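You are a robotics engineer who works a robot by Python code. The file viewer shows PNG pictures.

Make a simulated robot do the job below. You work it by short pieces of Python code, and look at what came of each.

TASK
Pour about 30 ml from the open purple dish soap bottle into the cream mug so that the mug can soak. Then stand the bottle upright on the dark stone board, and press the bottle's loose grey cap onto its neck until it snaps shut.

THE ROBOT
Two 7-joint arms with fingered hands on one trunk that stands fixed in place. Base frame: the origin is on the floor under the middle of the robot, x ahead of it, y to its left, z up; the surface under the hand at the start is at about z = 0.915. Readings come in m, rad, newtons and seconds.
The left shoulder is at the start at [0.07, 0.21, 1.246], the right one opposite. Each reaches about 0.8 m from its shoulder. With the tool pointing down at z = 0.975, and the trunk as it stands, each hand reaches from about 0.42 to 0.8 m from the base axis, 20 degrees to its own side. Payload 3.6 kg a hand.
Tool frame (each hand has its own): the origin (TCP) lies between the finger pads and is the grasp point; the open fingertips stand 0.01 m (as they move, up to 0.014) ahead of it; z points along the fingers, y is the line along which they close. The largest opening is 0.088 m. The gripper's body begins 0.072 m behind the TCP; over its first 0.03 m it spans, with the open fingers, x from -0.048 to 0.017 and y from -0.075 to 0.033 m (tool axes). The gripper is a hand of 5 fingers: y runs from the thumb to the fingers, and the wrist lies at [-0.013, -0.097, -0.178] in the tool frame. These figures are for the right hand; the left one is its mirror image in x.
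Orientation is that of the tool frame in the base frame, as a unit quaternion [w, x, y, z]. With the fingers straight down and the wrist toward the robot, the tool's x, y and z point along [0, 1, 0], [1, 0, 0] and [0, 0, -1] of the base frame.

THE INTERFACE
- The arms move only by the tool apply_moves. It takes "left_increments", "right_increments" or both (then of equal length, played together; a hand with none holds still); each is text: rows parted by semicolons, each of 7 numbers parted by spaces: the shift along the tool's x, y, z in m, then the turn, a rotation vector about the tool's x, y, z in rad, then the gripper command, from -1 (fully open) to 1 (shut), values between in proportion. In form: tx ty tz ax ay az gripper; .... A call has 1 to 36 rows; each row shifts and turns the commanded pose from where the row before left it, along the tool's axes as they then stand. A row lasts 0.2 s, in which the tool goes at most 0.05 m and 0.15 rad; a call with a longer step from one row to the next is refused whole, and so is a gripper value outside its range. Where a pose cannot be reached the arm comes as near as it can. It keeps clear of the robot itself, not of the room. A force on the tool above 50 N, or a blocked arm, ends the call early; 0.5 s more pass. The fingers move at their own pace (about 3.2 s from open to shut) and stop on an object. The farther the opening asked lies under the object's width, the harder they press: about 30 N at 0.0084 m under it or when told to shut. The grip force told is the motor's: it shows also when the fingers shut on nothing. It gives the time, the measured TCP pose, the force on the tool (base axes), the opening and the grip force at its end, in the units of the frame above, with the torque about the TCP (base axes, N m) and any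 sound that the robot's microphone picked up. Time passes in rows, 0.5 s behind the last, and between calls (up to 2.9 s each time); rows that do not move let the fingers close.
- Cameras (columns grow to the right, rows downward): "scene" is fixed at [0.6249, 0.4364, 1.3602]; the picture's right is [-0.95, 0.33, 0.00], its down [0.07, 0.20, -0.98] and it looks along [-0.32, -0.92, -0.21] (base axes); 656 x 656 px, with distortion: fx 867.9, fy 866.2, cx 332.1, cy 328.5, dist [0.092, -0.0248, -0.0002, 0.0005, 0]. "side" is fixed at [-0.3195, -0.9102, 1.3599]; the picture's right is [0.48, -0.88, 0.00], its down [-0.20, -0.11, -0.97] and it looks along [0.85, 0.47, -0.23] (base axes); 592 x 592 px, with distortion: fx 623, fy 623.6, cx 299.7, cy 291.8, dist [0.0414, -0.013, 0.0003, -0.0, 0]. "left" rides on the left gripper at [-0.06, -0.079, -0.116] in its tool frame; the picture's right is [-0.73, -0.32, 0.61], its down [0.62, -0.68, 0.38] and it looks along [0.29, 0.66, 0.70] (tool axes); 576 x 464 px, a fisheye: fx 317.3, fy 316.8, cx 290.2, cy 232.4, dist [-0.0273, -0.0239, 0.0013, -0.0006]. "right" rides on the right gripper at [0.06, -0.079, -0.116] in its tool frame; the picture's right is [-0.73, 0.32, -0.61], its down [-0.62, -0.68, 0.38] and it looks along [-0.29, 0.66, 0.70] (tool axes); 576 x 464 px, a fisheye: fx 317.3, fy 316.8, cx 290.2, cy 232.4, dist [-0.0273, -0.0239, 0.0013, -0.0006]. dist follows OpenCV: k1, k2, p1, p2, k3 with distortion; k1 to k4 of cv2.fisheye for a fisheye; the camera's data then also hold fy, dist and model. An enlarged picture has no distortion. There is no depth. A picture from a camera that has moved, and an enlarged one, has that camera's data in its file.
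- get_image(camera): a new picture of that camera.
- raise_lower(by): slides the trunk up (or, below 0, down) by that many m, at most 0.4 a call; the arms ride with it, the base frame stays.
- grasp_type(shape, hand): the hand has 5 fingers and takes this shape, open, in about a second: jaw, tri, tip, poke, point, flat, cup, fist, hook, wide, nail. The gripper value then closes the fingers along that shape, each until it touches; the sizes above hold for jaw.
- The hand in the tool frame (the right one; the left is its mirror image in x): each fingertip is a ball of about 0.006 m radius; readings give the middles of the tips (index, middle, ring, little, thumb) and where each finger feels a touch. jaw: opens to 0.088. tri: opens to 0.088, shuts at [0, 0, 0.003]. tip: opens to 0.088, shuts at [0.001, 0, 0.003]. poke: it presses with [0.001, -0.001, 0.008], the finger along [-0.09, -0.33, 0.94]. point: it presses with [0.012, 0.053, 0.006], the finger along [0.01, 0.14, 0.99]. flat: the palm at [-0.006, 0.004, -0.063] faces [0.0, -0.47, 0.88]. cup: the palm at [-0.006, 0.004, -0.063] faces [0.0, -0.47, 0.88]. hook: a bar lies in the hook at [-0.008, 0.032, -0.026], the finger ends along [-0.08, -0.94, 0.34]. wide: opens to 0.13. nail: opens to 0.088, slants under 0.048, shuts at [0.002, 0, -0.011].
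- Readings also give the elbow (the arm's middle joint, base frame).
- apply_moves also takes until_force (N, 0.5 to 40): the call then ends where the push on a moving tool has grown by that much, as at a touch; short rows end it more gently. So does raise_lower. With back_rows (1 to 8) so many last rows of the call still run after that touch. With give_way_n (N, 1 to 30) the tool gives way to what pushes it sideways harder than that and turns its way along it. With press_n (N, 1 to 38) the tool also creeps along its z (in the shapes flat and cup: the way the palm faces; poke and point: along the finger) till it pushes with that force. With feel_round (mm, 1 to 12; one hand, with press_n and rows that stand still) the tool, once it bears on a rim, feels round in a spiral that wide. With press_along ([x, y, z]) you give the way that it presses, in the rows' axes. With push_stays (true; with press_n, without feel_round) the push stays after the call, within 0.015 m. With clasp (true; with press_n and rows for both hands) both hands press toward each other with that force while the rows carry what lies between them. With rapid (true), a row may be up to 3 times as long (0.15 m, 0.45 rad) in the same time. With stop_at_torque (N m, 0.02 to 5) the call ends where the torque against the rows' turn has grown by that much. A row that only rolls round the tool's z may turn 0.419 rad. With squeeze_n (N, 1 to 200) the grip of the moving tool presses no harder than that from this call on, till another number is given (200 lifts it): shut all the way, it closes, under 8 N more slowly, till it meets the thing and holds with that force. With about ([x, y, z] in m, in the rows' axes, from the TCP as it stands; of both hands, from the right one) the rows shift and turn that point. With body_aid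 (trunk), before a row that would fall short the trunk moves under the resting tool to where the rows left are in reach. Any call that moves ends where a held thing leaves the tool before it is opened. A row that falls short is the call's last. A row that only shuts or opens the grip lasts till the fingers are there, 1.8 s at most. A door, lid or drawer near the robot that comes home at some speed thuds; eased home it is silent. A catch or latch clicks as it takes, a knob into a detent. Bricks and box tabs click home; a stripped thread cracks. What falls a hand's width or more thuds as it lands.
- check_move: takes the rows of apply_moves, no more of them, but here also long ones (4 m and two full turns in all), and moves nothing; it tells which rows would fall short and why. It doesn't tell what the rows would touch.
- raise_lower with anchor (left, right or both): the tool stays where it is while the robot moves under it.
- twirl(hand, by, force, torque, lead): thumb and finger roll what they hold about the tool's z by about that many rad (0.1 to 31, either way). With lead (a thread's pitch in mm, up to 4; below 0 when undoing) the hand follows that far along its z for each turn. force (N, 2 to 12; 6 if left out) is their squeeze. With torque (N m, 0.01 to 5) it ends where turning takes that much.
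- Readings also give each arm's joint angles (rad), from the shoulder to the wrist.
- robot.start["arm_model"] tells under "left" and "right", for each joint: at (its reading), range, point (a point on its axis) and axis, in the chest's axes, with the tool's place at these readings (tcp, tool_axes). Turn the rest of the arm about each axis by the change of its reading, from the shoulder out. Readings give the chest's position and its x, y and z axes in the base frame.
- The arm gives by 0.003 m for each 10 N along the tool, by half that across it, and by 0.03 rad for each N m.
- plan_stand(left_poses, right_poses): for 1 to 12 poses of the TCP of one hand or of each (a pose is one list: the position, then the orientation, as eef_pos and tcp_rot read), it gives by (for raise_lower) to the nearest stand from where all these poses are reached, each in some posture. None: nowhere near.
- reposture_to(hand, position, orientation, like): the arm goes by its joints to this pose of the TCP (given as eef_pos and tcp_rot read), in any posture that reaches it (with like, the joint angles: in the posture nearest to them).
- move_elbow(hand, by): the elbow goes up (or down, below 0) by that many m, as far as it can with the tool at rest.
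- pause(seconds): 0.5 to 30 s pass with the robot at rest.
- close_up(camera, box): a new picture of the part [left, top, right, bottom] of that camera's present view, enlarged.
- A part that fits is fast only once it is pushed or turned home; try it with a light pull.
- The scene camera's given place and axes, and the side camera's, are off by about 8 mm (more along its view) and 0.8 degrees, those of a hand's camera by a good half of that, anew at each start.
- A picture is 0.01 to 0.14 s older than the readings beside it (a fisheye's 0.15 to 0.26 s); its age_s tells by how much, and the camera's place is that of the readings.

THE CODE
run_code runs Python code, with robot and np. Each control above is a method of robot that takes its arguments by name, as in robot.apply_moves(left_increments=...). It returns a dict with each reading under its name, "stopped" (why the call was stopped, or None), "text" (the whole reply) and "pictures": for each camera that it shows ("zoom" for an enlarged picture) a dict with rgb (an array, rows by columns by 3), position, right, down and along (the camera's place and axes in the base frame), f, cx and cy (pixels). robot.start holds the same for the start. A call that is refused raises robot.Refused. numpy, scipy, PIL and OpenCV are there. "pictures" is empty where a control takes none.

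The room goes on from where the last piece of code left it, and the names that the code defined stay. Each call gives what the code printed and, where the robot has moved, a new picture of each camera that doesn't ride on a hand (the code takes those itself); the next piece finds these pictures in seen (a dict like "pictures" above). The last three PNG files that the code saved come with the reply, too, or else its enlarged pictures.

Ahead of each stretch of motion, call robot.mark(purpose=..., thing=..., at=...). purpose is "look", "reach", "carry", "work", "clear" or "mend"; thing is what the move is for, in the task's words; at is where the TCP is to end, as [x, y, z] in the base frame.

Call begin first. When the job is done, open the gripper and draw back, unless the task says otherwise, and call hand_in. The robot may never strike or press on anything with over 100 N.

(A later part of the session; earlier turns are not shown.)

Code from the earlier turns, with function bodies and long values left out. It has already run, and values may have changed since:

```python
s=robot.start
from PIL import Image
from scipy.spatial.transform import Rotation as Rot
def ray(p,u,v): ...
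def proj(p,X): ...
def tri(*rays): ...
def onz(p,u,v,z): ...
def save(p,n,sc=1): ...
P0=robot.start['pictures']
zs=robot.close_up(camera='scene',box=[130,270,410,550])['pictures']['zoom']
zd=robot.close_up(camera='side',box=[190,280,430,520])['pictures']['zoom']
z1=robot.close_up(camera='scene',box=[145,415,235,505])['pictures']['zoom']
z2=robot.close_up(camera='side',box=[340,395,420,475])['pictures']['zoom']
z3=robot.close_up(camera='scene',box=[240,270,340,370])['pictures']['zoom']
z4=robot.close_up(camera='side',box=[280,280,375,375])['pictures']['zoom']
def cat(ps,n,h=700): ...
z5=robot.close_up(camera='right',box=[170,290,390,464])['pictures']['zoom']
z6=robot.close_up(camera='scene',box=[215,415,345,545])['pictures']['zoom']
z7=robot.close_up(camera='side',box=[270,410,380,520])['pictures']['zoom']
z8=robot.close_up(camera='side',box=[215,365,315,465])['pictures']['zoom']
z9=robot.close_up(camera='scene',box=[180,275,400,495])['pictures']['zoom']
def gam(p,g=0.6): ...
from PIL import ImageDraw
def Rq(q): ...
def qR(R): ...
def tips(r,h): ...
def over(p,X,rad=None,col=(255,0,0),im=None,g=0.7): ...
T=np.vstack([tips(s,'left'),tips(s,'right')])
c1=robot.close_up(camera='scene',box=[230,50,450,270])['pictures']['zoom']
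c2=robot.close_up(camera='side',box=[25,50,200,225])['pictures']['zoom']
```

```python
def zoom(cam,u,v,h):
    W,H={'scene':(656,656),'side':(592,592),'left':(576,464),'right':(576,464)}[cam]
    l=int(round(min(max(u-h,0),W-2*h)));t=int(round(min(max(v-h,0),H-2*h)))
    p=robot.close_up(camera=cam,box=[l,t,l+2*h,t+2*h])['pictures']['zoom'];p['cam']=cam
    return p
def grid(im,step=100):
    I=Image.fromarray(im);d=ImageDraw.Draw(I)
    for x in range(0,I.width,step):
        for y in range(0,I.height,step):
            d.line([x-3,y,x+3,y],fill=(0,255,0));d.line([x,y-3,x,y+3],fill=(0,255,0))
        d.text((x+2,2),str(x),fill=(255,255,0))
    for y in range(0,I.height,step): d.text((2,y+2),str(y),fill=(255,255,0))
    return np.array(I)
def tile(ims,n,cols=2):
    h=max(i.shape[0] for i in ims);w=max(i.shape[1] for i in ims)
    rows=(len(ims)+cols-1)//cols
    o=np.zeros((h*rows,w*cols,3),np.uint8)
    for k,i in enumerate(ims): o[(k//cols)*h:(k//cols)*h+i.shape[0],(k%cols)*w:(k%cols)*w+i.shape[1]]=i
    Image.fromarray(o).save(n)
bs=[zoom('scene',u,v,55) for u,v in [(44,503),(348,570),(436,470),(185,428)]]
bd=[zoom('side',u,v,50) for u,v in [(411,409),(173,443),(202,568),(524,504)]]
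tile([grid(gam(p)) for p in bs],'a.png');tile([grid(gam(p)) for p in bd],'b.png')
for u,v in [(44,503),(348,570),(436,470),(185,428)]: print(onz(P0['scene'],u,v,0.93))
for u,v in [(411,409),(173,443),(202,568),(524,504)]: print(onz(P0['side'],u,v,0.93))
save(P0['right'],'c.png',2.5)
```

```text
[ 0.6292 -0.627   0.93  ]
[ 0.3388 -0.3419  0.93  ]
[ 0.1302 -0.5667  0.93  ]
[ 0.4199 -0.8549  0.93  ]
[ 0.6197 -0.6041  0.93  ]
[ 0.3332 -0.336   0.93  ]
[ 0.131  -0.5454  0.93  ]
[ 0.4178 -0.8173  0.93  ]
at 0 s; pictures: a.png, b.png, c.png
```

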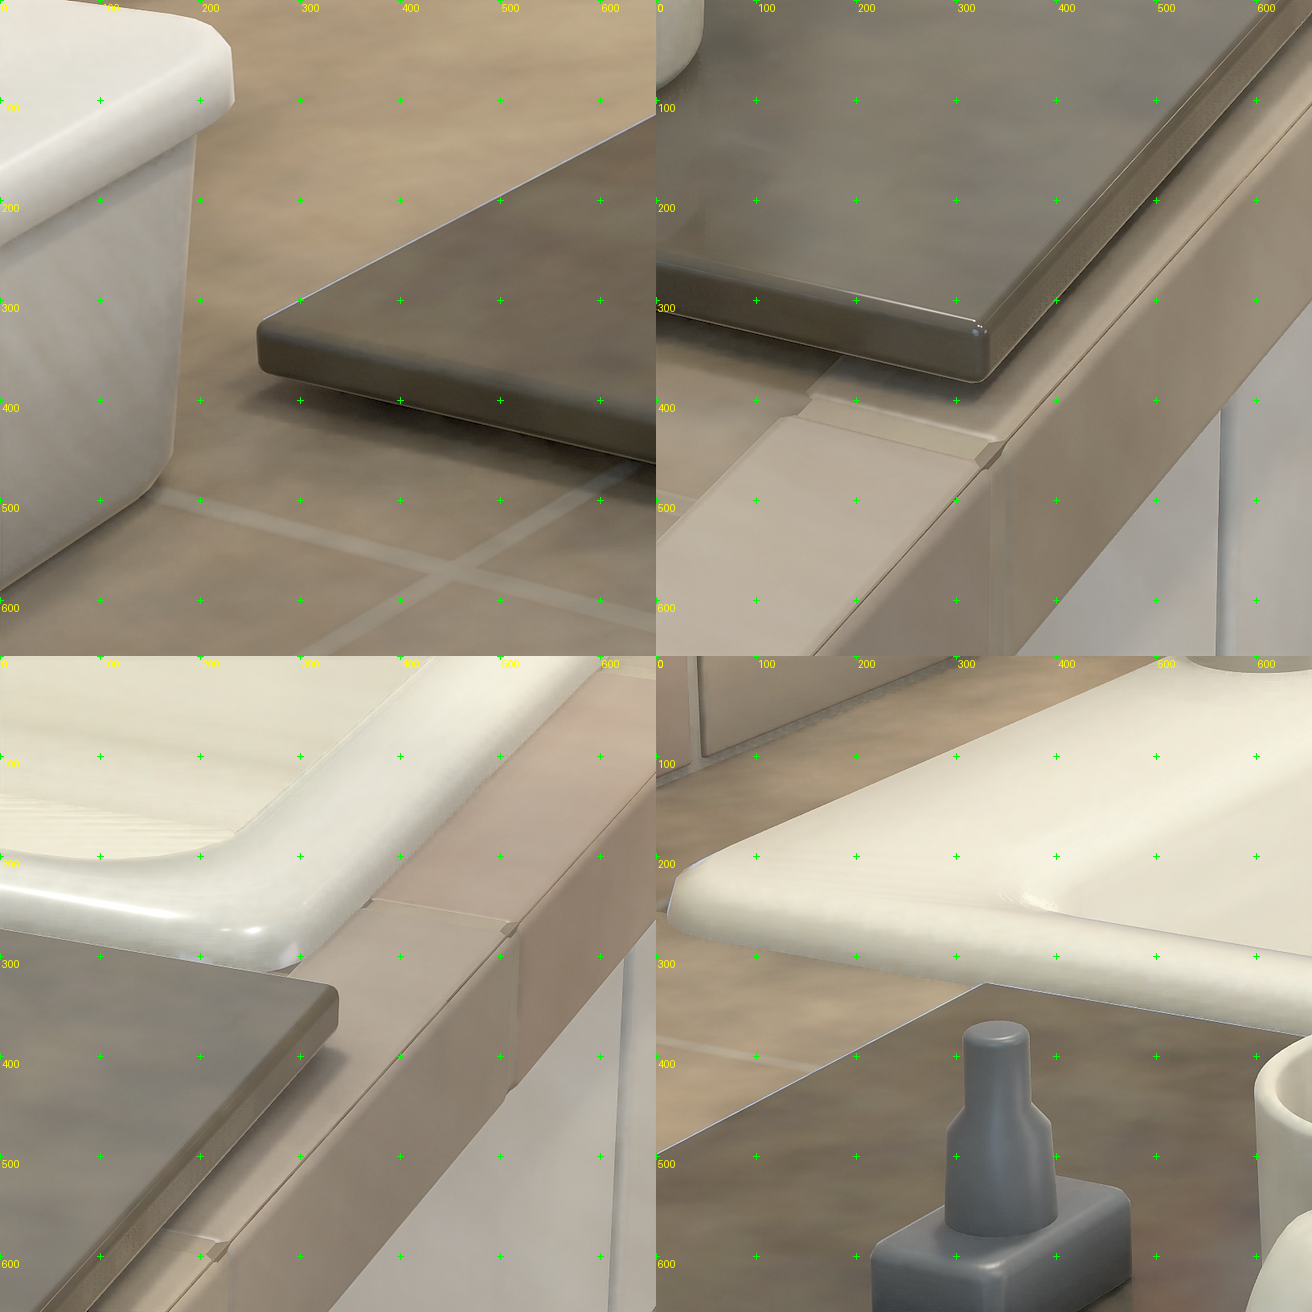

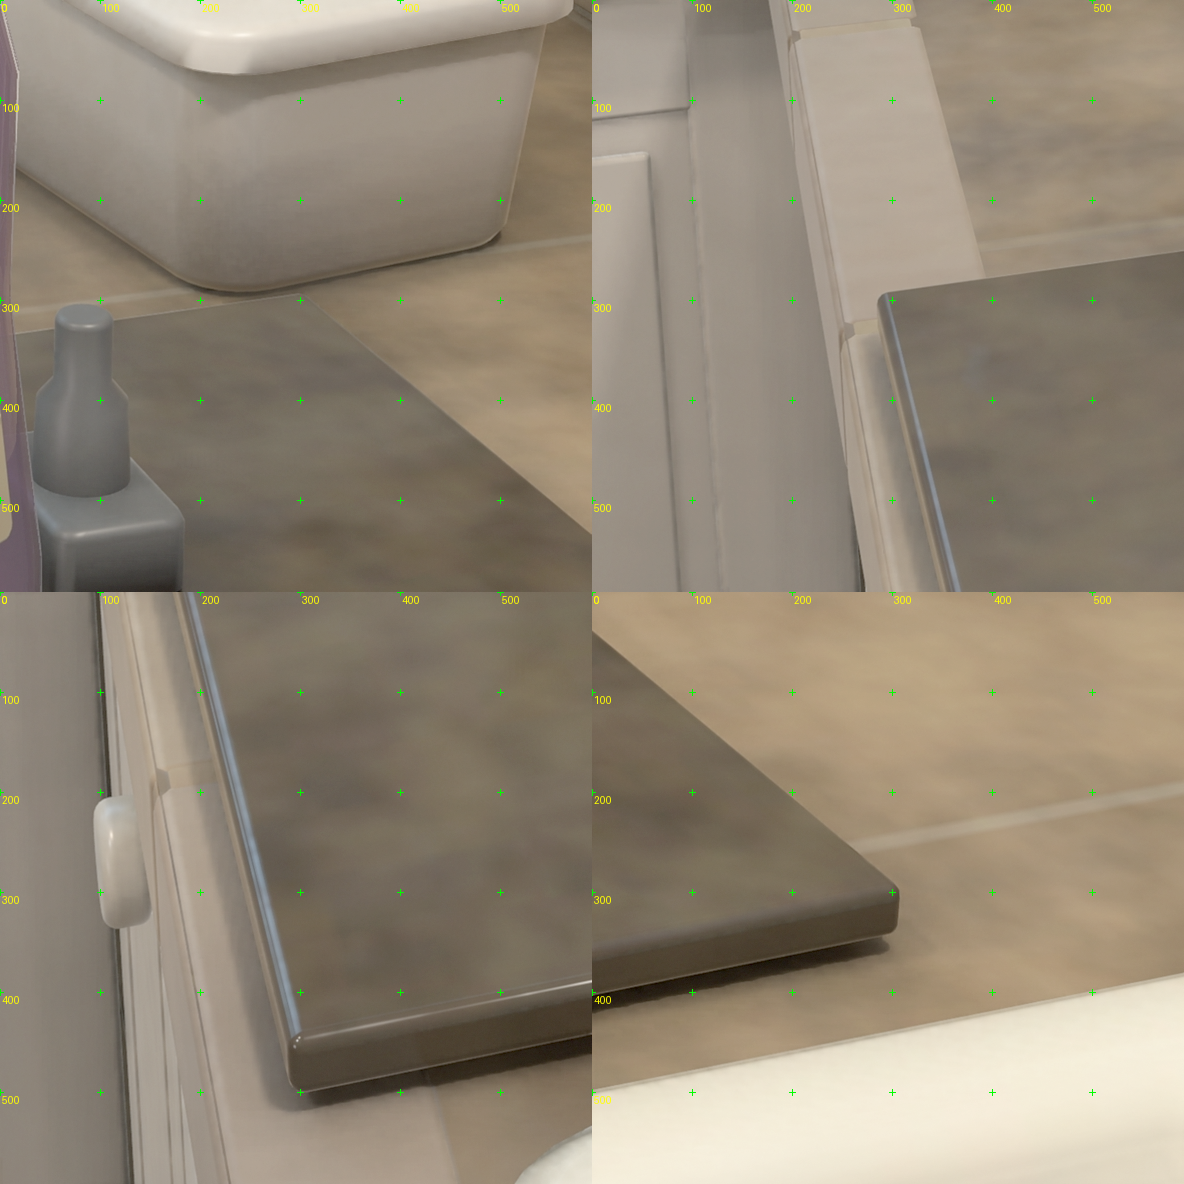

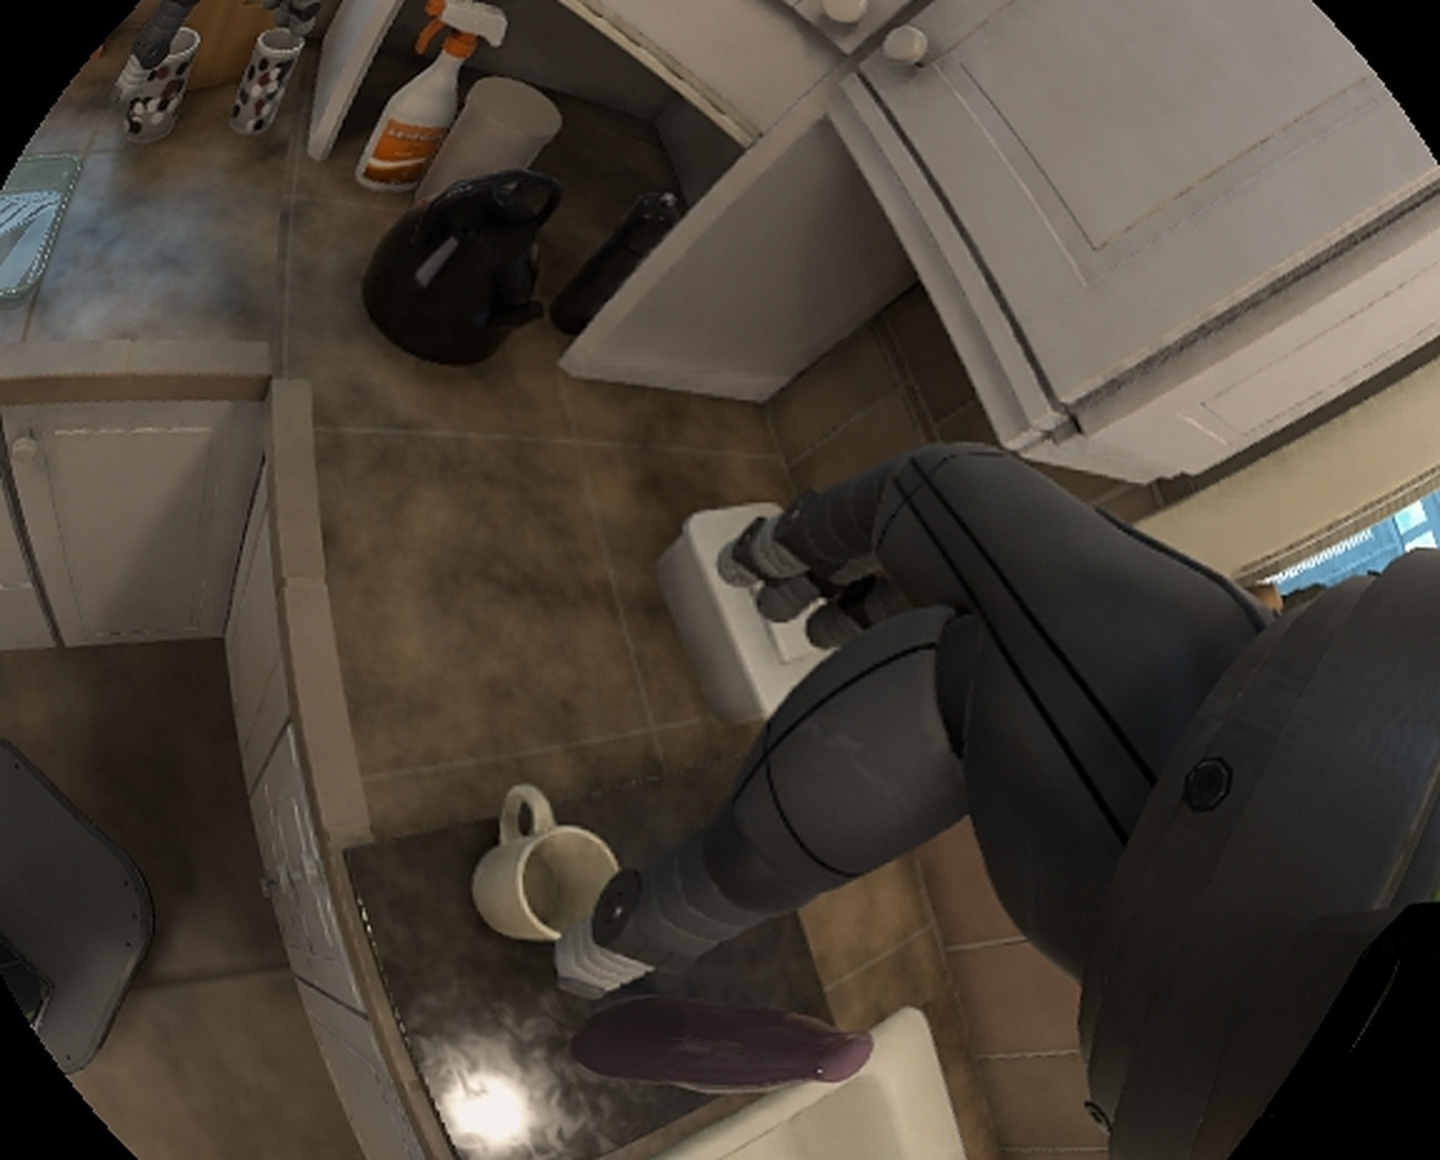

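```python
br=[zoom('right',u,v,48) for u,v in [(138,340),(262,300),(335,416),(220,345)]]
tile([grid(gam(p)) for p in br],'a.png')
br2=[zoom('right',u,v,48) for u,v in [(115,190),(235,165)]]
bl2=[zoom('left',u,v,48) for u,v in [(420,262),(430,135)]]
tile([grid(gam(p)) for p in br2+bl2],'b.png')
bd2=[zoom('side',u,v,50) for u,v in [(160,375),(290,345)]]
tile([grid(gam(p)) for p in bd2],'c.png')
```

```text
at 0 s; pictures: a.png, b.png, c.png
```

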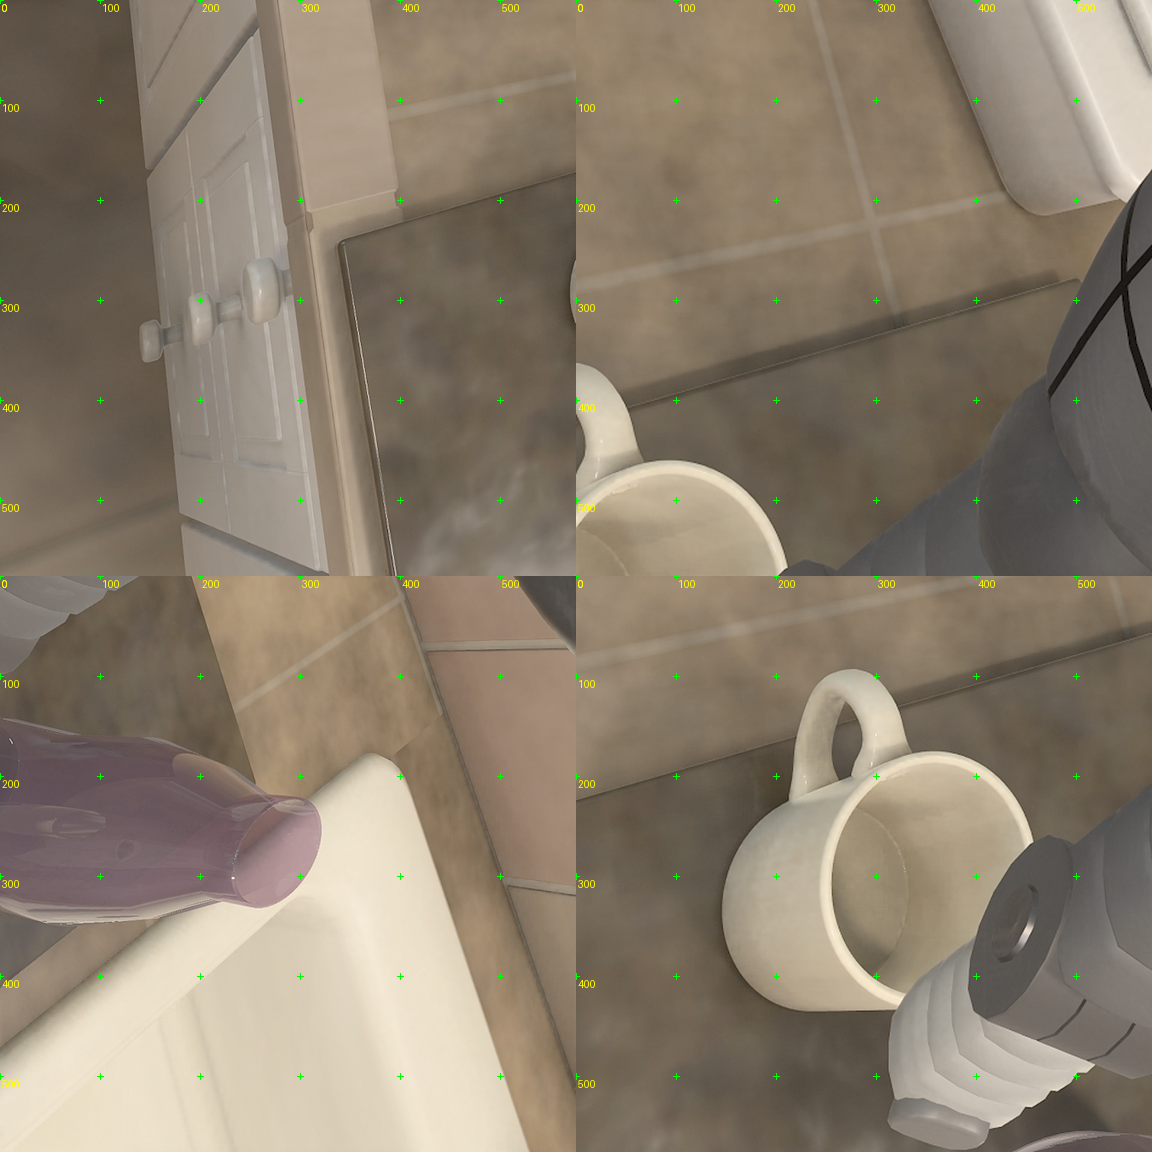

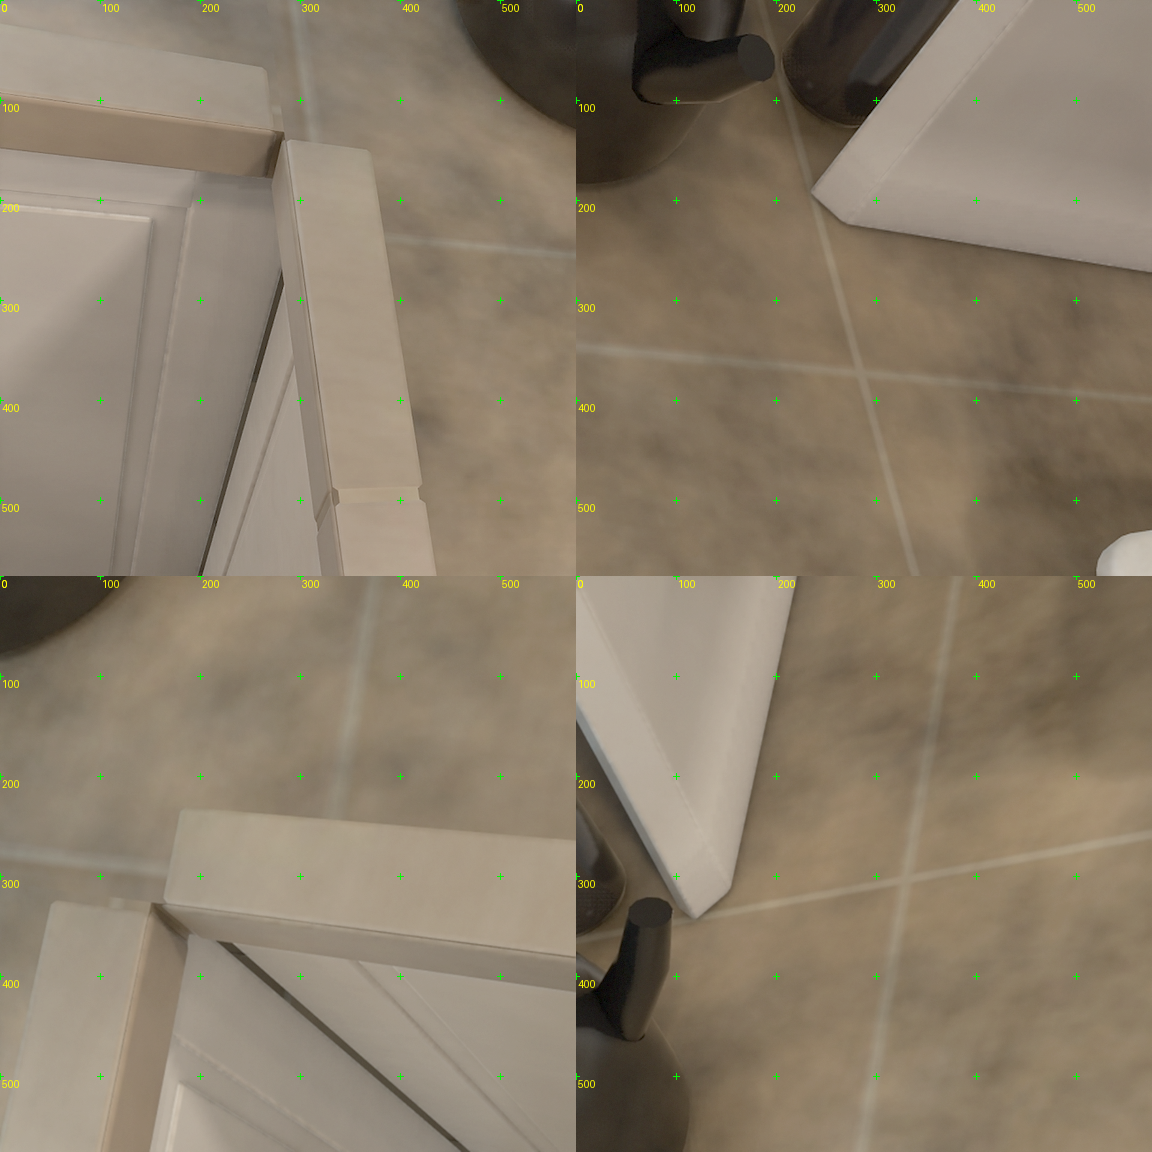

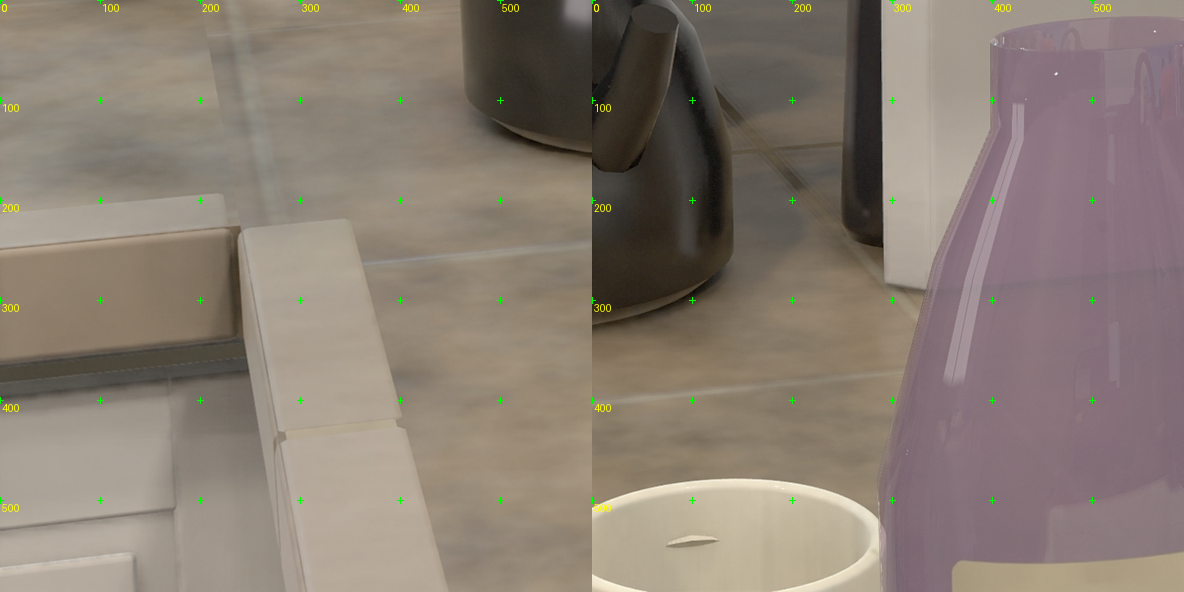

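```python
from scipy.optimize import least_squares
for p,c in [(c1,'scene'),(c2,'side'),(zs,'scene'),(zd,'side'),(z1,'scene'),(z2,'side'),(z3,'scene'),(z4,'side'),(z5,'right'),(z6,'scene'),(z7,'side'),(z8,'side'),(z9,'scene')]: p['cam']=c
for k in P0: P0[k]['cam']=k
CAMS=['scene','side','left','right']
CORR={c:np.zeros(6) for c in CAMS}
def fix(p,corr=None):
    c=(corr or CORR)[p['cam']]
    A=np.array([p['right'],p['down'],p['along']]).T
    U,_,Vt=np.linalg.svd(A);A=U@Vt
    q=dict(p);q['position']=p['position']+A@c[:3]
    B=A@Rot.from_rotvec(c[3:]).as_matrix()
    q['right'],q['down'],q['along']=B.T
    return q
OBS=[] # name,pic,u,v,sigma(rad)
KNOWN={}
def ob(n,p,u,v,sg=0.0006): OBS.append((n,p,u,v,sg))
for i,n in enumerate(['Li','Lm','Lr','Ll','Lt','Ri','Rm','Rr','Rl','Rt']): KNOWN[n+'0']=T[i]
for n,u,v in [('Lt',1158,972),('Ll',303,825),('Lr',225,1020),('Rt',1181,400)]: ob(n+'0',c1,u/2,v/2,0.003)
for n,u,v in [('Rt',573,537),('Ri',912,550),('Rm',975,557),('Rr',1029,538),('Rl',1068,450),('Lt',135,826),('Li',461,813),('Lm',420,817),('Lr',382,803),('Ll',338,740)]: ob(n+'0',c2,u/2,v/2,0.002)
ob('B1',bs[0],260,322);ob('B1',bd[0],301,293);ob('B1',br[1],502,280)
ob('B2',bs[1],323,324);ob('B2',bd[1],291,295);ob('B2',br[0],342,242)
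ob('B3',bs[2],335,331);ob('B3',bd[2],296,445)
ob('B4',bs[3],329,326);ob('B4',bd[3],304,296)
ob('G1',bs[0],450,571);ob('G1',br[1],298,226)
ob('G2',br2[1],284,372);ob('G2',bl2[1],331,303)
ob('N1',bs[1],334,455);ob('N1',bd[1],257,332);ob('N1',br[0],309,220)
ob('N2',bs[2],218,594);ob('N2',bd[2],162,189)
ob('N3',bd[1],204,34);ob('N3',br2[0],335,496);ob('N3',bd2[0],281,437)
ob('C1',br2[0],371,151);ob('C1',bl2[0],181,235);ob('C1',bd2[0],350,220)
ob('C2',br2[0],265,68);ob('C2',bl2[0],52,326);ob('C2',bd2[0],222,194)
ob('K1',br2[1],180,58);ob('K1',bl2[1],74,336);ob('K1',bd2[1],63,19)
ob('K2',br2[1],235,192);ob('K2',bl2[1],119,343);ob('K2',bd2[1],293,283)
ob('captop',bs[3],340,376);ob('captop',bd[0],84,315)
ob('btop',z3,307,99);ob('btop',z4,291,129);ob('btop',br[2],276,276)
ob('mtop',z6,261,147);ob('mtop',z8,277,128);ob('mtop',br[3],353,304,0.003)
def solveBA(extra=None,verbose=True):
    names=sorted({o[0] for o in OBS if o[0] not in KNOWN})
    X0=[tri(*[ray(fix(o[1]),o[2],o[3]) for o in OBS if o[0]==n])[0] for n in names]
    x0=np.concatenate([CORR[c] for c in CAMS]+X0)
    def un(x):
        co={c:x[6*i:6*i+6] for i,c in enumerate(CAMS)}
        pts=dict(KNOWN);pts.update({n:x[24+3*i:27+3*i] for i,n in enumerate(names)})
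        return co,pts
    def res(x):
        co,pts=un(x);r=[]
        for n,p,u,v,sg in OBS:
            r+=list((proj(fix(p,co),pts[n])[0]-[u,v])/p['f']/sg)
        for c in CAMS:
            k=1 if c in('scene','side') else 0.55
            r+=list(co[c][:3]/(np.array([.005,.005,.008])*k))+list(co[c][3:]/(0.009*k))
        B=[pts['B%d'%i] for i in(1,2,3,4)]
        r+=[(B[i][2]-B[0][2])/0.0007 for i in(1,2,3)]
        r+=list((B[0]+B[2]-B[1]-B[3])[:2]/0.002)+[(np.linalg.norm(B[0]-B[2])-np.linalg.norm(B[1]-B[3]))/0.002]
        r+=[(pts['G1'][2]-pts['G2'][2])/0.0005,(pts['G1'][2]-0.915)/0.004]
        r+=[(pts['N1'][2]-pts['N2'][2])/0.0005,(pts['N1'][2]-pts['N3'][2])/0.0005]
        if extra: r+=extra(pts)
        return np.array(r)
    so=least_squares(res,x0,loss='soft_l1',x_scale=0.01)
    co,pts=un(so.x);CORR.update(co)
    cov=np.linalg.inv(so.jac.T@so.jac);sd=np.sqrt(np.diag(cov))
    if verbose:
        print('cost',so.cost)
        for c in CAMS: print(c,co[c])
        for i,n in enumerate(names): print(n,pts[n],sd[24+3*i:27+3*i])
        r=res(so.x)
        for i,o in enumerate(OBS):
            if np.abs(r[2*i:2*i+2]).max()>1.5: print('  res',o[0],o[1]['cam'],r[2*i:2*i+2])
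        print(r[2*len(OBS)+24:])
    return pts
PT=solveBA()
```

```text
cost 16.35396868100434
scene [-0.0023 -0.0049  0.0099 -0.0095  0.0088 -0.0049]
side [ 0.0009 -0.0006 -0.0019  0.0013  0.002   0.0067]
left [-0.0029 -0.003  -0.0019  0.0072 -0.0048 -0.0066]
right [ 0.004  -0.0028 -0.0095 -0.0023  0.0061 -0.0004]
B1 [ 0.6188 -0.6078  0.9326] [0.0029 0.0028 0.0022]
B2 [ 0.3353 -0.3344  0.9324] [0.002  0.0021 0.0021]
B3 [ 0.1304 -0.5458  0.9328] [0.0026 0.0024 0.0023]
B4 [ 0.4133 -0.8207  0.9326] [0.0031 0.0032 0.0023]
C1 [ 0.6442 -0.0659  0.9154] [0.003  0.0028 0.0026]
C2 [ 0.6434 -0.0068  0.9166] [0.003  0.0031 0.0026]
G1 [ 0.5888 -0.517   0.9164] [0.0027 0.0026 0.0023]
G2 [ 0.8036 -0.3     0.9164] [0.0035 0.0027 0.0023]
K1 [ 0.7747 -0.1892  1.0405] [0.0034 0.0026 0.0019]
K2 [ 0.8719 -0.2294  0.9176] [0.004  0.0028 0.0026]
N1 [ 0.339  -0.3192  0.917 ] [0.002  0.0021 0.0022]
N2 [ 0.1982 -0.4594  0.9172] [0.0024 0.0023 0.0022]
N3 [ 0.4793 -0.1787  0.9171] [0.0022 0.0023 0.0022]
btop [ 0.3203 -0.5961  1.1823] [0.0023 0.0023 0.0012]
captop [ 0.4469 -0.6103  0.9943] [0.0026 0.0026 0.002 ]
mtop [ 0.3837 -0.4627  1.0275] [0.0022 0.0022 0.0017]
[-0.1484  0.3812  0.0267  0.2702  0.7531 -0.1091 -0.1039  0.3398 -0.458  -0.1689]
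at 0 s; pictures: none, as the robot has not moved
```

```python
sd_=[zoom('side',327,v,50) for v in (340,400,462)]
ss_=[zoom('scene',290,v,55) for v in (330,385,440)]
tile([grid(gam(p,0.7),50) for p in sd_],'a.png',3);tile([grid(gam(p,0.7),50) for p in ss_],'b.png',3)
nk=zoom('right',336,422,24)
nb=zoom('right',265,418,45)
tile([grid(gam(nk,0.7),50),grid(gam(nb,0.5),50)],'c.png')
```

```text
at 0 s; pictures: a.png, b.png, c.png
```

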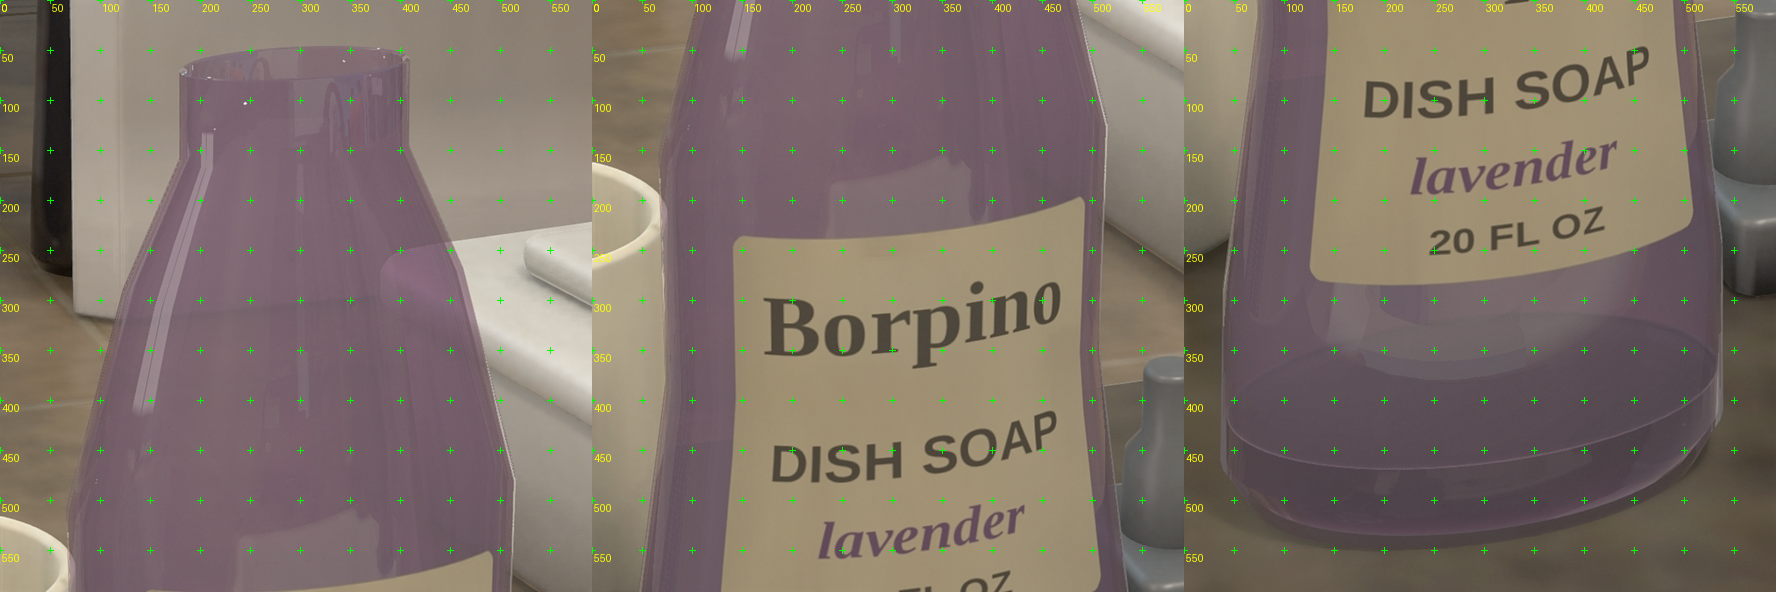

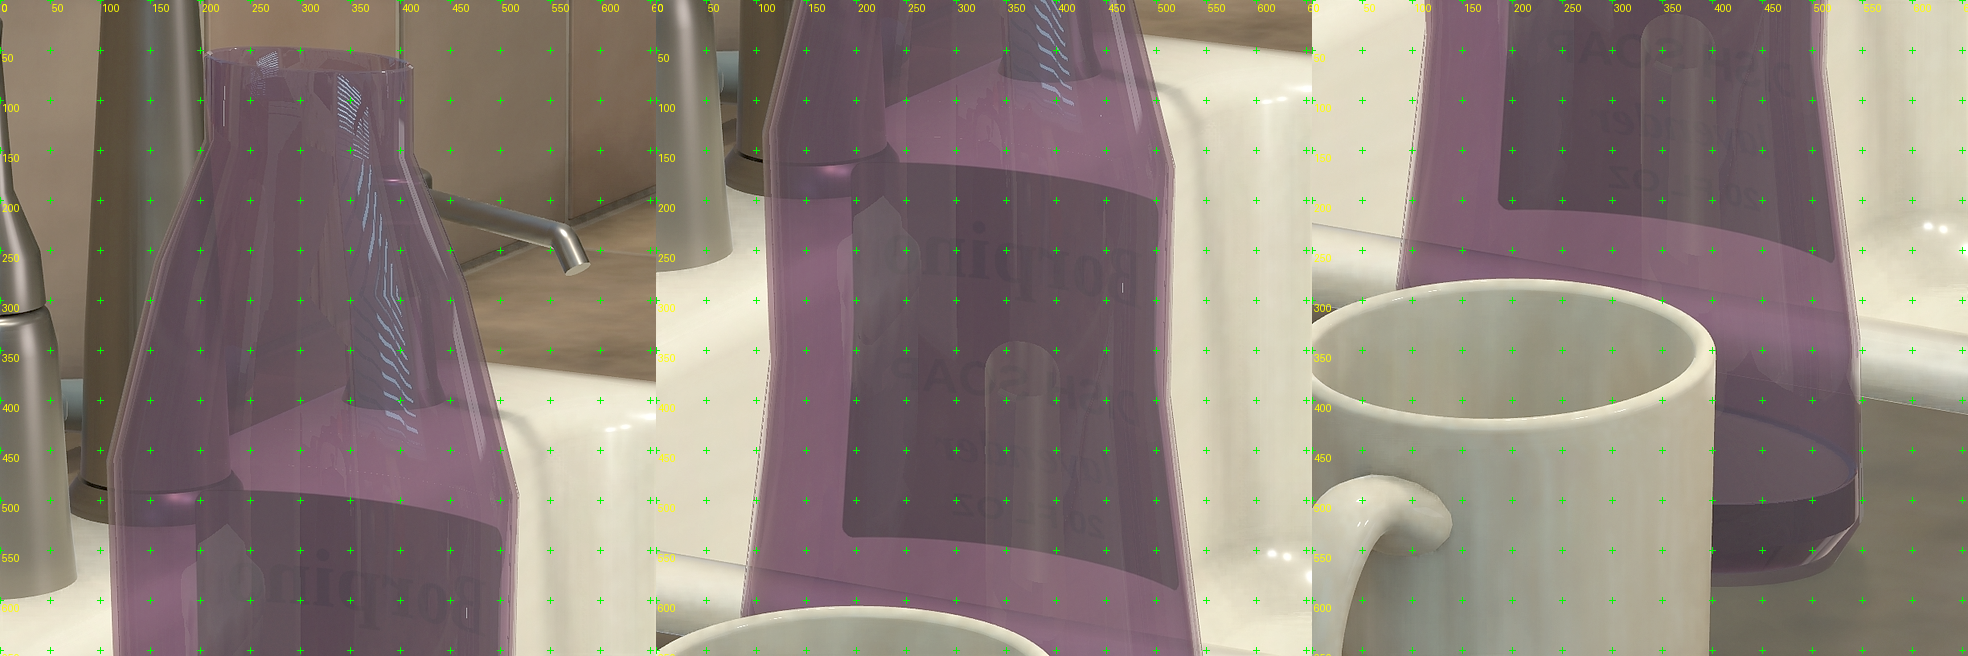

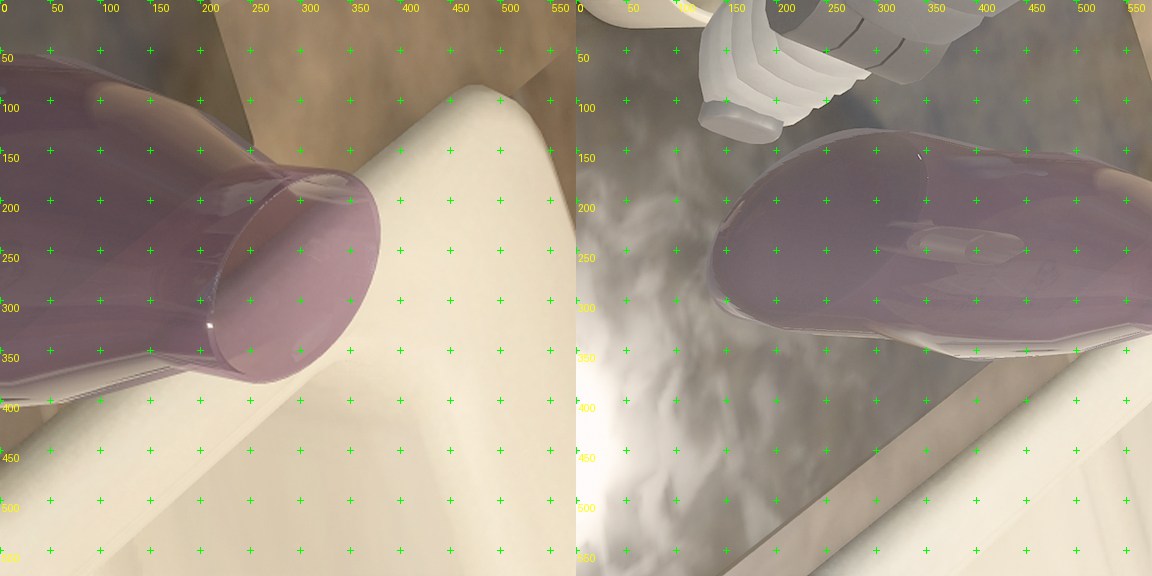

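```python
ZB=0.9326
th=np.linspace(0,2*np.pi,361)
def Rz(a): return Rot.from_rotvec([0,0,a]).as_matrix()
def ring(c,yaw,a,b,z): return np.c_[a*np.cos(th),b*np.sin(th),np.full_like(th,z)]@Rz(yaw).T+[c[0],c[1],ZB]
def dcurve(uv,pt):
    A=uv[:-1];D=uv[1:]-A;t=np.clip(((pt-A)*D).sum(1)/np.maximum((D*D).sum(1),1e-12),0,1)
    E=pt-(A+t[:,None]*D);d=np.linalg.norm(E,axis=1);i=d.argmin()
    return d[i]*np.sign(D[i,0]*E[i,1]-D[i,1]*E[i,0])
SIL=[(0,sd_[0],(179,72),(410,57)),(1,sd_[0],(180,158),(409,146)),(2,sd_[0],(124,285),(463,268)),(3,sd_[0],(68,520),(515,479)),(4,sd_[1],(73,385),(506,345)),(5,sd_[2],(38,300),(538,250)),(6,sd_[2],(36,465),(538,415)),
(0,ss_[0],(204,53),(413,67)),(1,ss_[0],(205,140),(413,152)),(2,ss_[0],(160,260),(466,277)),(3,ss_[0],(107,462),(518,493)),(4,ss_[1],(113,360),(514,392)),(5,ss_[2],None,(548,350)),(6,ss_[2],None,(548,517))]
def bres(x):
    c=x[:2];yaw=x[2];k=x[3];Z=x[4:14];A=x[14:24];r=[]
    Rg=[ring(c,yaw,A[i],A[i]*k,Z[i]) for i in range(10)]
    for i,p,l,rr in SIL:
        uv=proj(fix(p),Rg[i])
        if l: r+=list((uv[uv[:,0].argmin()]-l)*[1,.3])
        if rr: r+=list((uv[uv[:,0].argmax()]-rr)*[1,.3])
    def cv(i,p,pts,w=1):
        uv=proj(fix(p),Rg[i]);return [w*dcurve(uv,np.array(q,float)) for q in pts]
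    r+=cv(0,nk,[(380,235),(370,192),(335,170),(290,176),(250,208),(220,255),(207,310),(215,358),(262,383),(300,372),(340,337),(370,285)])
    r+=cv(0,sd_[0],[(330,45),(260,82)])+cv(0,ss_[0],[(280,46)])
    r+=cv(7,sd_[2],[(220,549),(120,541),(330,540),(430,514),(490,485)])+cv(7,ss_[2],[(420,586),(490,577)])
    r+=cv(8,sd_[2],[(43,420),(100,457),(200,469),(300,463),(400,444),(480,415),(533,365),(400,313),(500,330)])+cv(8,ss_[2],[(420,504),(500,493),(540,465),(450,422)])
    r+=cv(9,sd_[2],[(220,535),(130,528),(330,526),(430,499)])+cv(9,ss_[2],[(420,572),(480,567)])
    r+=[(Z[7])/0.001,(A[9]-A[7])/0.002]
    return np.array(r)
x0=np.r_[0.3203,-0.5961,-0.78,0.55,[.25,.232,.205,.16,.11,.05,.01,0,.018,.003],[.025,.025,.036,.048,.047,.055,.055,.05,.053,.05]]
so=least_squares(bres,x0,x_scale=np.r_[.01,.01,1,1,[.01]*20],diff_step=None,loss='soft_l1')
BX=so.x;print(so.cost,BX[:4],np.degrees(BX[2]));print(BX[4:14]);print(BX[14:]);print(bres(BX).round(1))
allr=np.vstack([ring(BX[:2],BX[2],BX[14+i],BX[14+i]*BX[3],BX[4+i])[::6] for i in range(10)])
tile([over(fix(p),allr) for p in (sd_[0],sd_[2],z9,z5)],'a.png')
```

```text
46.24854017271002 [ 0.3206 -0.5962 -0.7853  0.5532] -44.996371145276946
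[0.2501 0.2314 0.2054 0.1593 0.1098 0.0476 0.0092 0.0011 0.0206 0.0044]
[0.0239 0.0237 0.0355 0.0475 0.0467 0.0548 0.0554 0.0509 0.0539 0.0511]
[-0.2 -1.1  0.2 -0.1 -0.1  0.2 -0.6  0.1 -0.4  0.9 -0.8 -0.3 -0.5 -3.2 -0.5 -0.3  0.7 -1.   0.8  0.5  0.7 -0.4  0.8  0.1  2.1 -0.1  0.1 -0.8 -1.  -0.4  0.8
 -1.  -0.4 -0.3  0.1 -0.1 -4.8 -0.8 -0.9  0.2 -0.4  0.6 -0.3  1.1 -0.5 -0.5 -0.5  1.  -0.   0.3  1.6  1.   1.2  1.4 -0.1  2.9  2.1  0.6 -2.1 -2.3 -1.9  0.5
  1.   1.2 -0.2  1.9 -1.   0.2  1.9  0.6 -0.3 -0.1 -0.5 -2.1  2.3  0.6  0.5 -0.4 -1.  -1.5  0.9 -1.3  1.   0.3 -3.3 -2.2 -6.4  0.1  0.5  0.5 -1.6 -0.2 -0.
  1.1  0.1]
at 0 s; pictures: a.png
```

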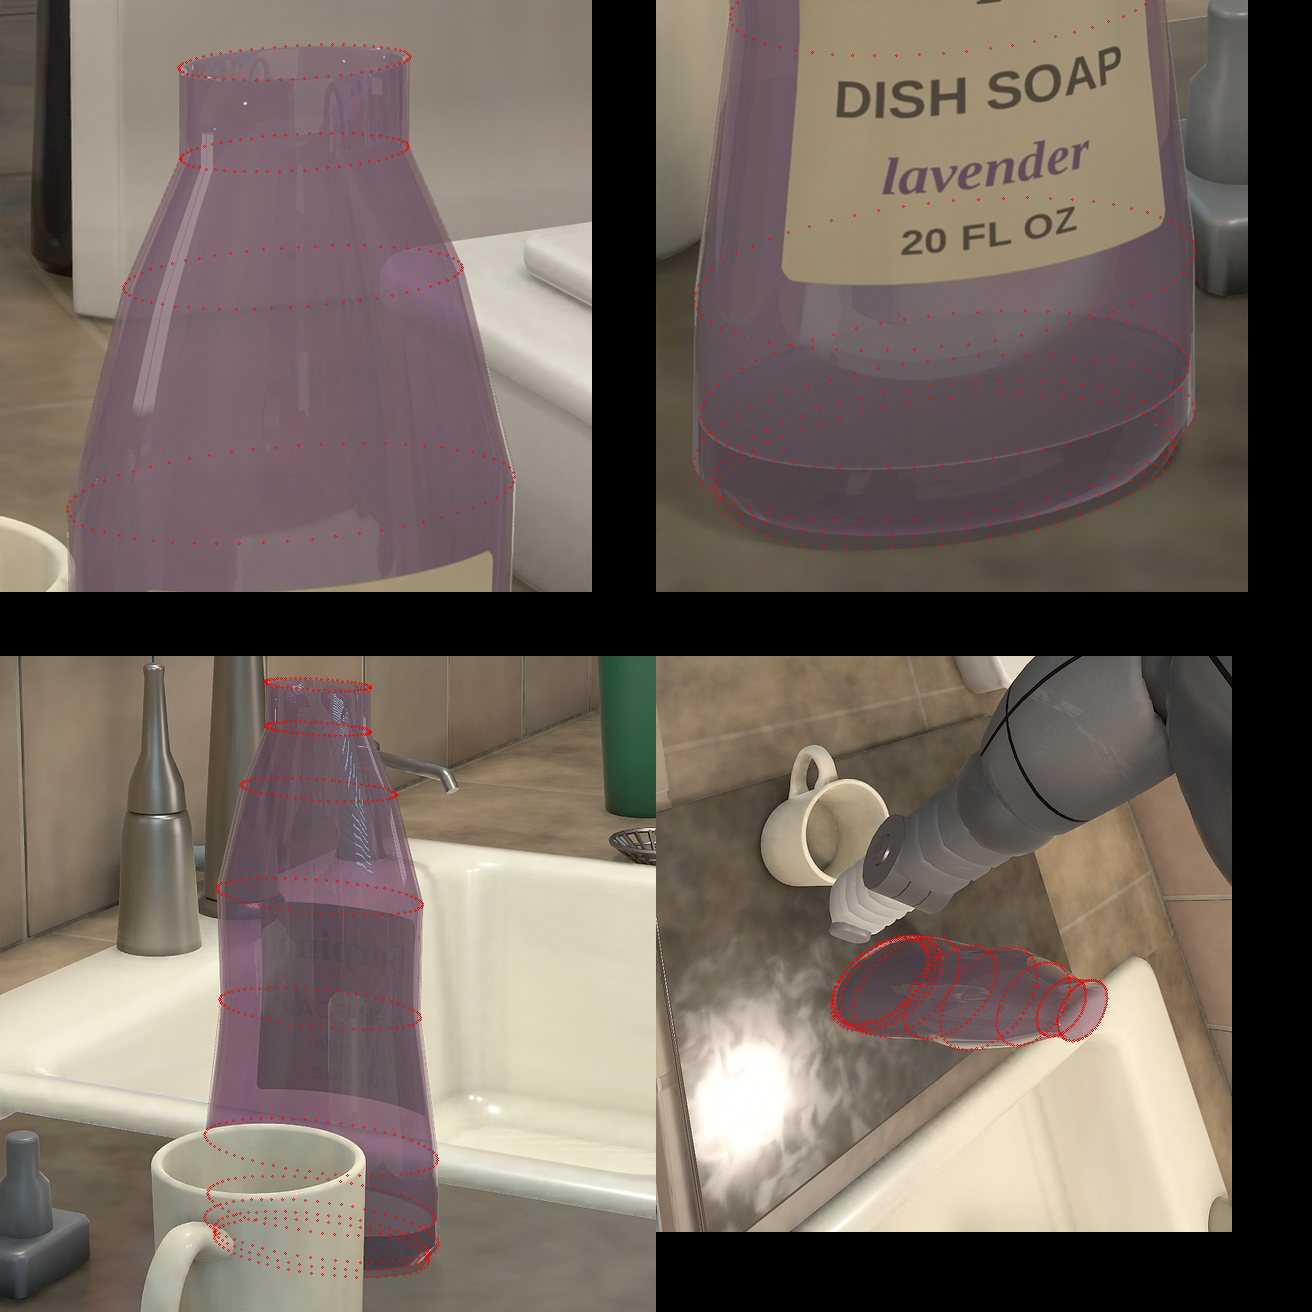

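```python
from scipy.spatial import ConvexHull
def rbox(L,W,H,r,n=7):
    pts=[]
    for sx in(1,-1):
        for sy in(1,-1):
            for sz in(1,-1):
                for a in np.linspace(0,np.pi/2,n):
                    for b in np.linspace(0,np.pi/2,5):
                        pts.append([sx*(L/2-r+r*np.cos(a)*np.cos(b)),sy*(W/2-r+r*np.sin(a)*np.cos(b)),(H-r+r*np.sin(b)) if sz>0 else 0])
    return np.array(pts)
def hull(uv):
    h=ConvexHull(uv).vertices;return uv[np.r_[h,h[0]]]
def cres(x):
    c=np.r_[x[:2],x[7]];B=rbox(*x[3:7])@Rz(x[2]).T+c;r=[]
    for p,pts in [(z1,[(153,440),(155,515),(180,537),(270,550),(340,538),(450,470),(472,440),(471,375),(430,338),(395,332),(230,375),(180,402),(300,552),(158,418),(463,349)]),(z2,[(385,400),(383,465),(350,482),(260,492),(360,343),(330,315),(225,492),(380,368)])]:
        H=hull(proj(fix(p),B));r+=[dcurve(H,np.array(q,float)) for q in pts]
    # nozzle base ring and top
    rg=np.c_[x[8]*np.cos(th),x[8]*np.sin(th),0*th+x[5]]+c
    for p,pts in [(z1,[(244,383),(312,405),(382,378),(275,401),(350,400)]),(z2,[(197,336),(258,355),(319,333)])]:
        uv=proj(fix(p),rg);r+=[dcurve(uv,np.array(q,float)) for q in pts]
    r+=list(proj(fix(z1),c+[0,0,x[9]])[0]-(306,152))+list(proj(fix(z2),c+[0,0,x[9]])[0]-(260,125))
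    return np.array(r)
so=least_squares(cres,[.4469,-.6103,0.8,.056,.035,.02,.003,ZB,.012,.062],x_scale=[.01,.01,1]+[.01]*7,loss='soft_l1')
CX=so.x;print(so.cost,CX,np.degrees(CX[2]));print(cres(CX).round(1))
# nozzle profile
dist=(np.r_[CX[:2],0.97]-fix(z1)['position'])@fix(z1)['along']
for (l,r_,v) in [(266,347,158),(268,349,243),(245,374,270),(244,382,380)]:
    o,d=ray(fix(z1),(l+r_)/2,v);t=((CX[:2]-o[:2])@d[:2])/(d[:2]@d[:2]);print('dia',(r_-l)*dist/z1['f'],'h',(o+t*d)[2]-CX[7])
def mres(x):
    r=[]
    rg=np.c_[x[3]*np.cos(th),x[3]*np.sin(th),0*th]+x[:3]
    for p,pts in [(z6,[(98,150),(425,145),(262,203),(262,96)]),(z8,[(131,133),(424,125),(277,183),(277,76)]),(br[3],[(256,305),(358,188),(290,385),(270,245),(430,225)])]:
        uv=proj(fix(p),rg);r+=[dcurve(uv,np.array(q,float)) for q in pts]
    return np.array(r)
so=least_squares(mres,[.3837,-.4627,1.0275,.036],x_scale=.01);MX=so.x;print(MX,mres(MX).round(1))
B=rbox(*CX[3:7])@Rz(CX[2]).T+np.r_[CX[:2],CX[7]]
tile([over(fix(p),B) for p in (z1,z2)],'a.png')
# surroundings
S=fix(P0['scene']);D=fix(P0['side']);Rr=fix(P0['right'])
print('dispenser base',onz(S,233,371,0.93),'faucet base',onz(S,262,357,0.93),'wall',onz(S,75,417,.916),onz(S,137,390,.916),'sink corners',onz(S,430,462,.92),onz(S,133,415,.92),onz(S,528,365,.92))
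print('white box',onz(D,400,408,.916),onz(D,445,398,.916))
print('cab corner',tri(ray(D,355,166),ray(Rr,1010/2.5,448/2.5)),tri(ray(D,503,165),ray(Rr,1150/2.5,484/2.5)))
```

```text
28.485382267249697 [ 0.4469 -0.6103  0.7965  0.053   0.0328  0.0202  0.0032  0.9332  0.0122  0.0615] 45.63638208312359
[ 0.  -0.7 -5.3  0.2  0.6 -0.8  0.2 -0.4 -1.6 -1.   1.4 -0.1  3.7  1.4  1.   0.9  0.9 -3.4  1.1 -5.2 -3.   0.2 -2.3 -2.2  1.2 -1.4 -0.8  1.8  1.4  0.8  0.6
  0.1 -0.6 -0.   0.7]
dia 0.013994745122329927 h 0.0603270008948954
dia 0.013994745122329927 h 0.04488969278055277
dia 0.022287927417043957 h 0.03996282354146796
dia 0.023842899097302837 h 0.01979630509156871
[ 0.3842 -0.4625  1.0276  0.0353] [ 1.2  4.7 -1.4 -2.4 -0.1 -1.  -0.7 -2.3 -0.3 -1.2 -4.4  0.2  2.5]
dispenser base [ 0.2699 -1.1238  0.93  ] faucet base [ 0.1908 -1.2096  0.93  ] wall [ 0.5624 -0.9795  0.916 ] [ 0.4498 -1.1019  0.916 ] sink corners [ 0.111  -0.6055  0.92  ] [ 0.4753 -0.9473  0.92  ] [-0.305  -1.0232  0.92  ]
white box [ 0.6471 -0.5776  0.916 ] [ 0.727  -0.6337  0.916 ]
cab corner (array([ 0.6543, -0.4822,  1.3249]), [0.0018385056507504809, 0.0018385056507501537]) (array([ 0.8463, -0.6849,  1.327 ]), [0.003532144567178764, 0.0035321445671794055])
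at 0 s; pictures: a.png
```

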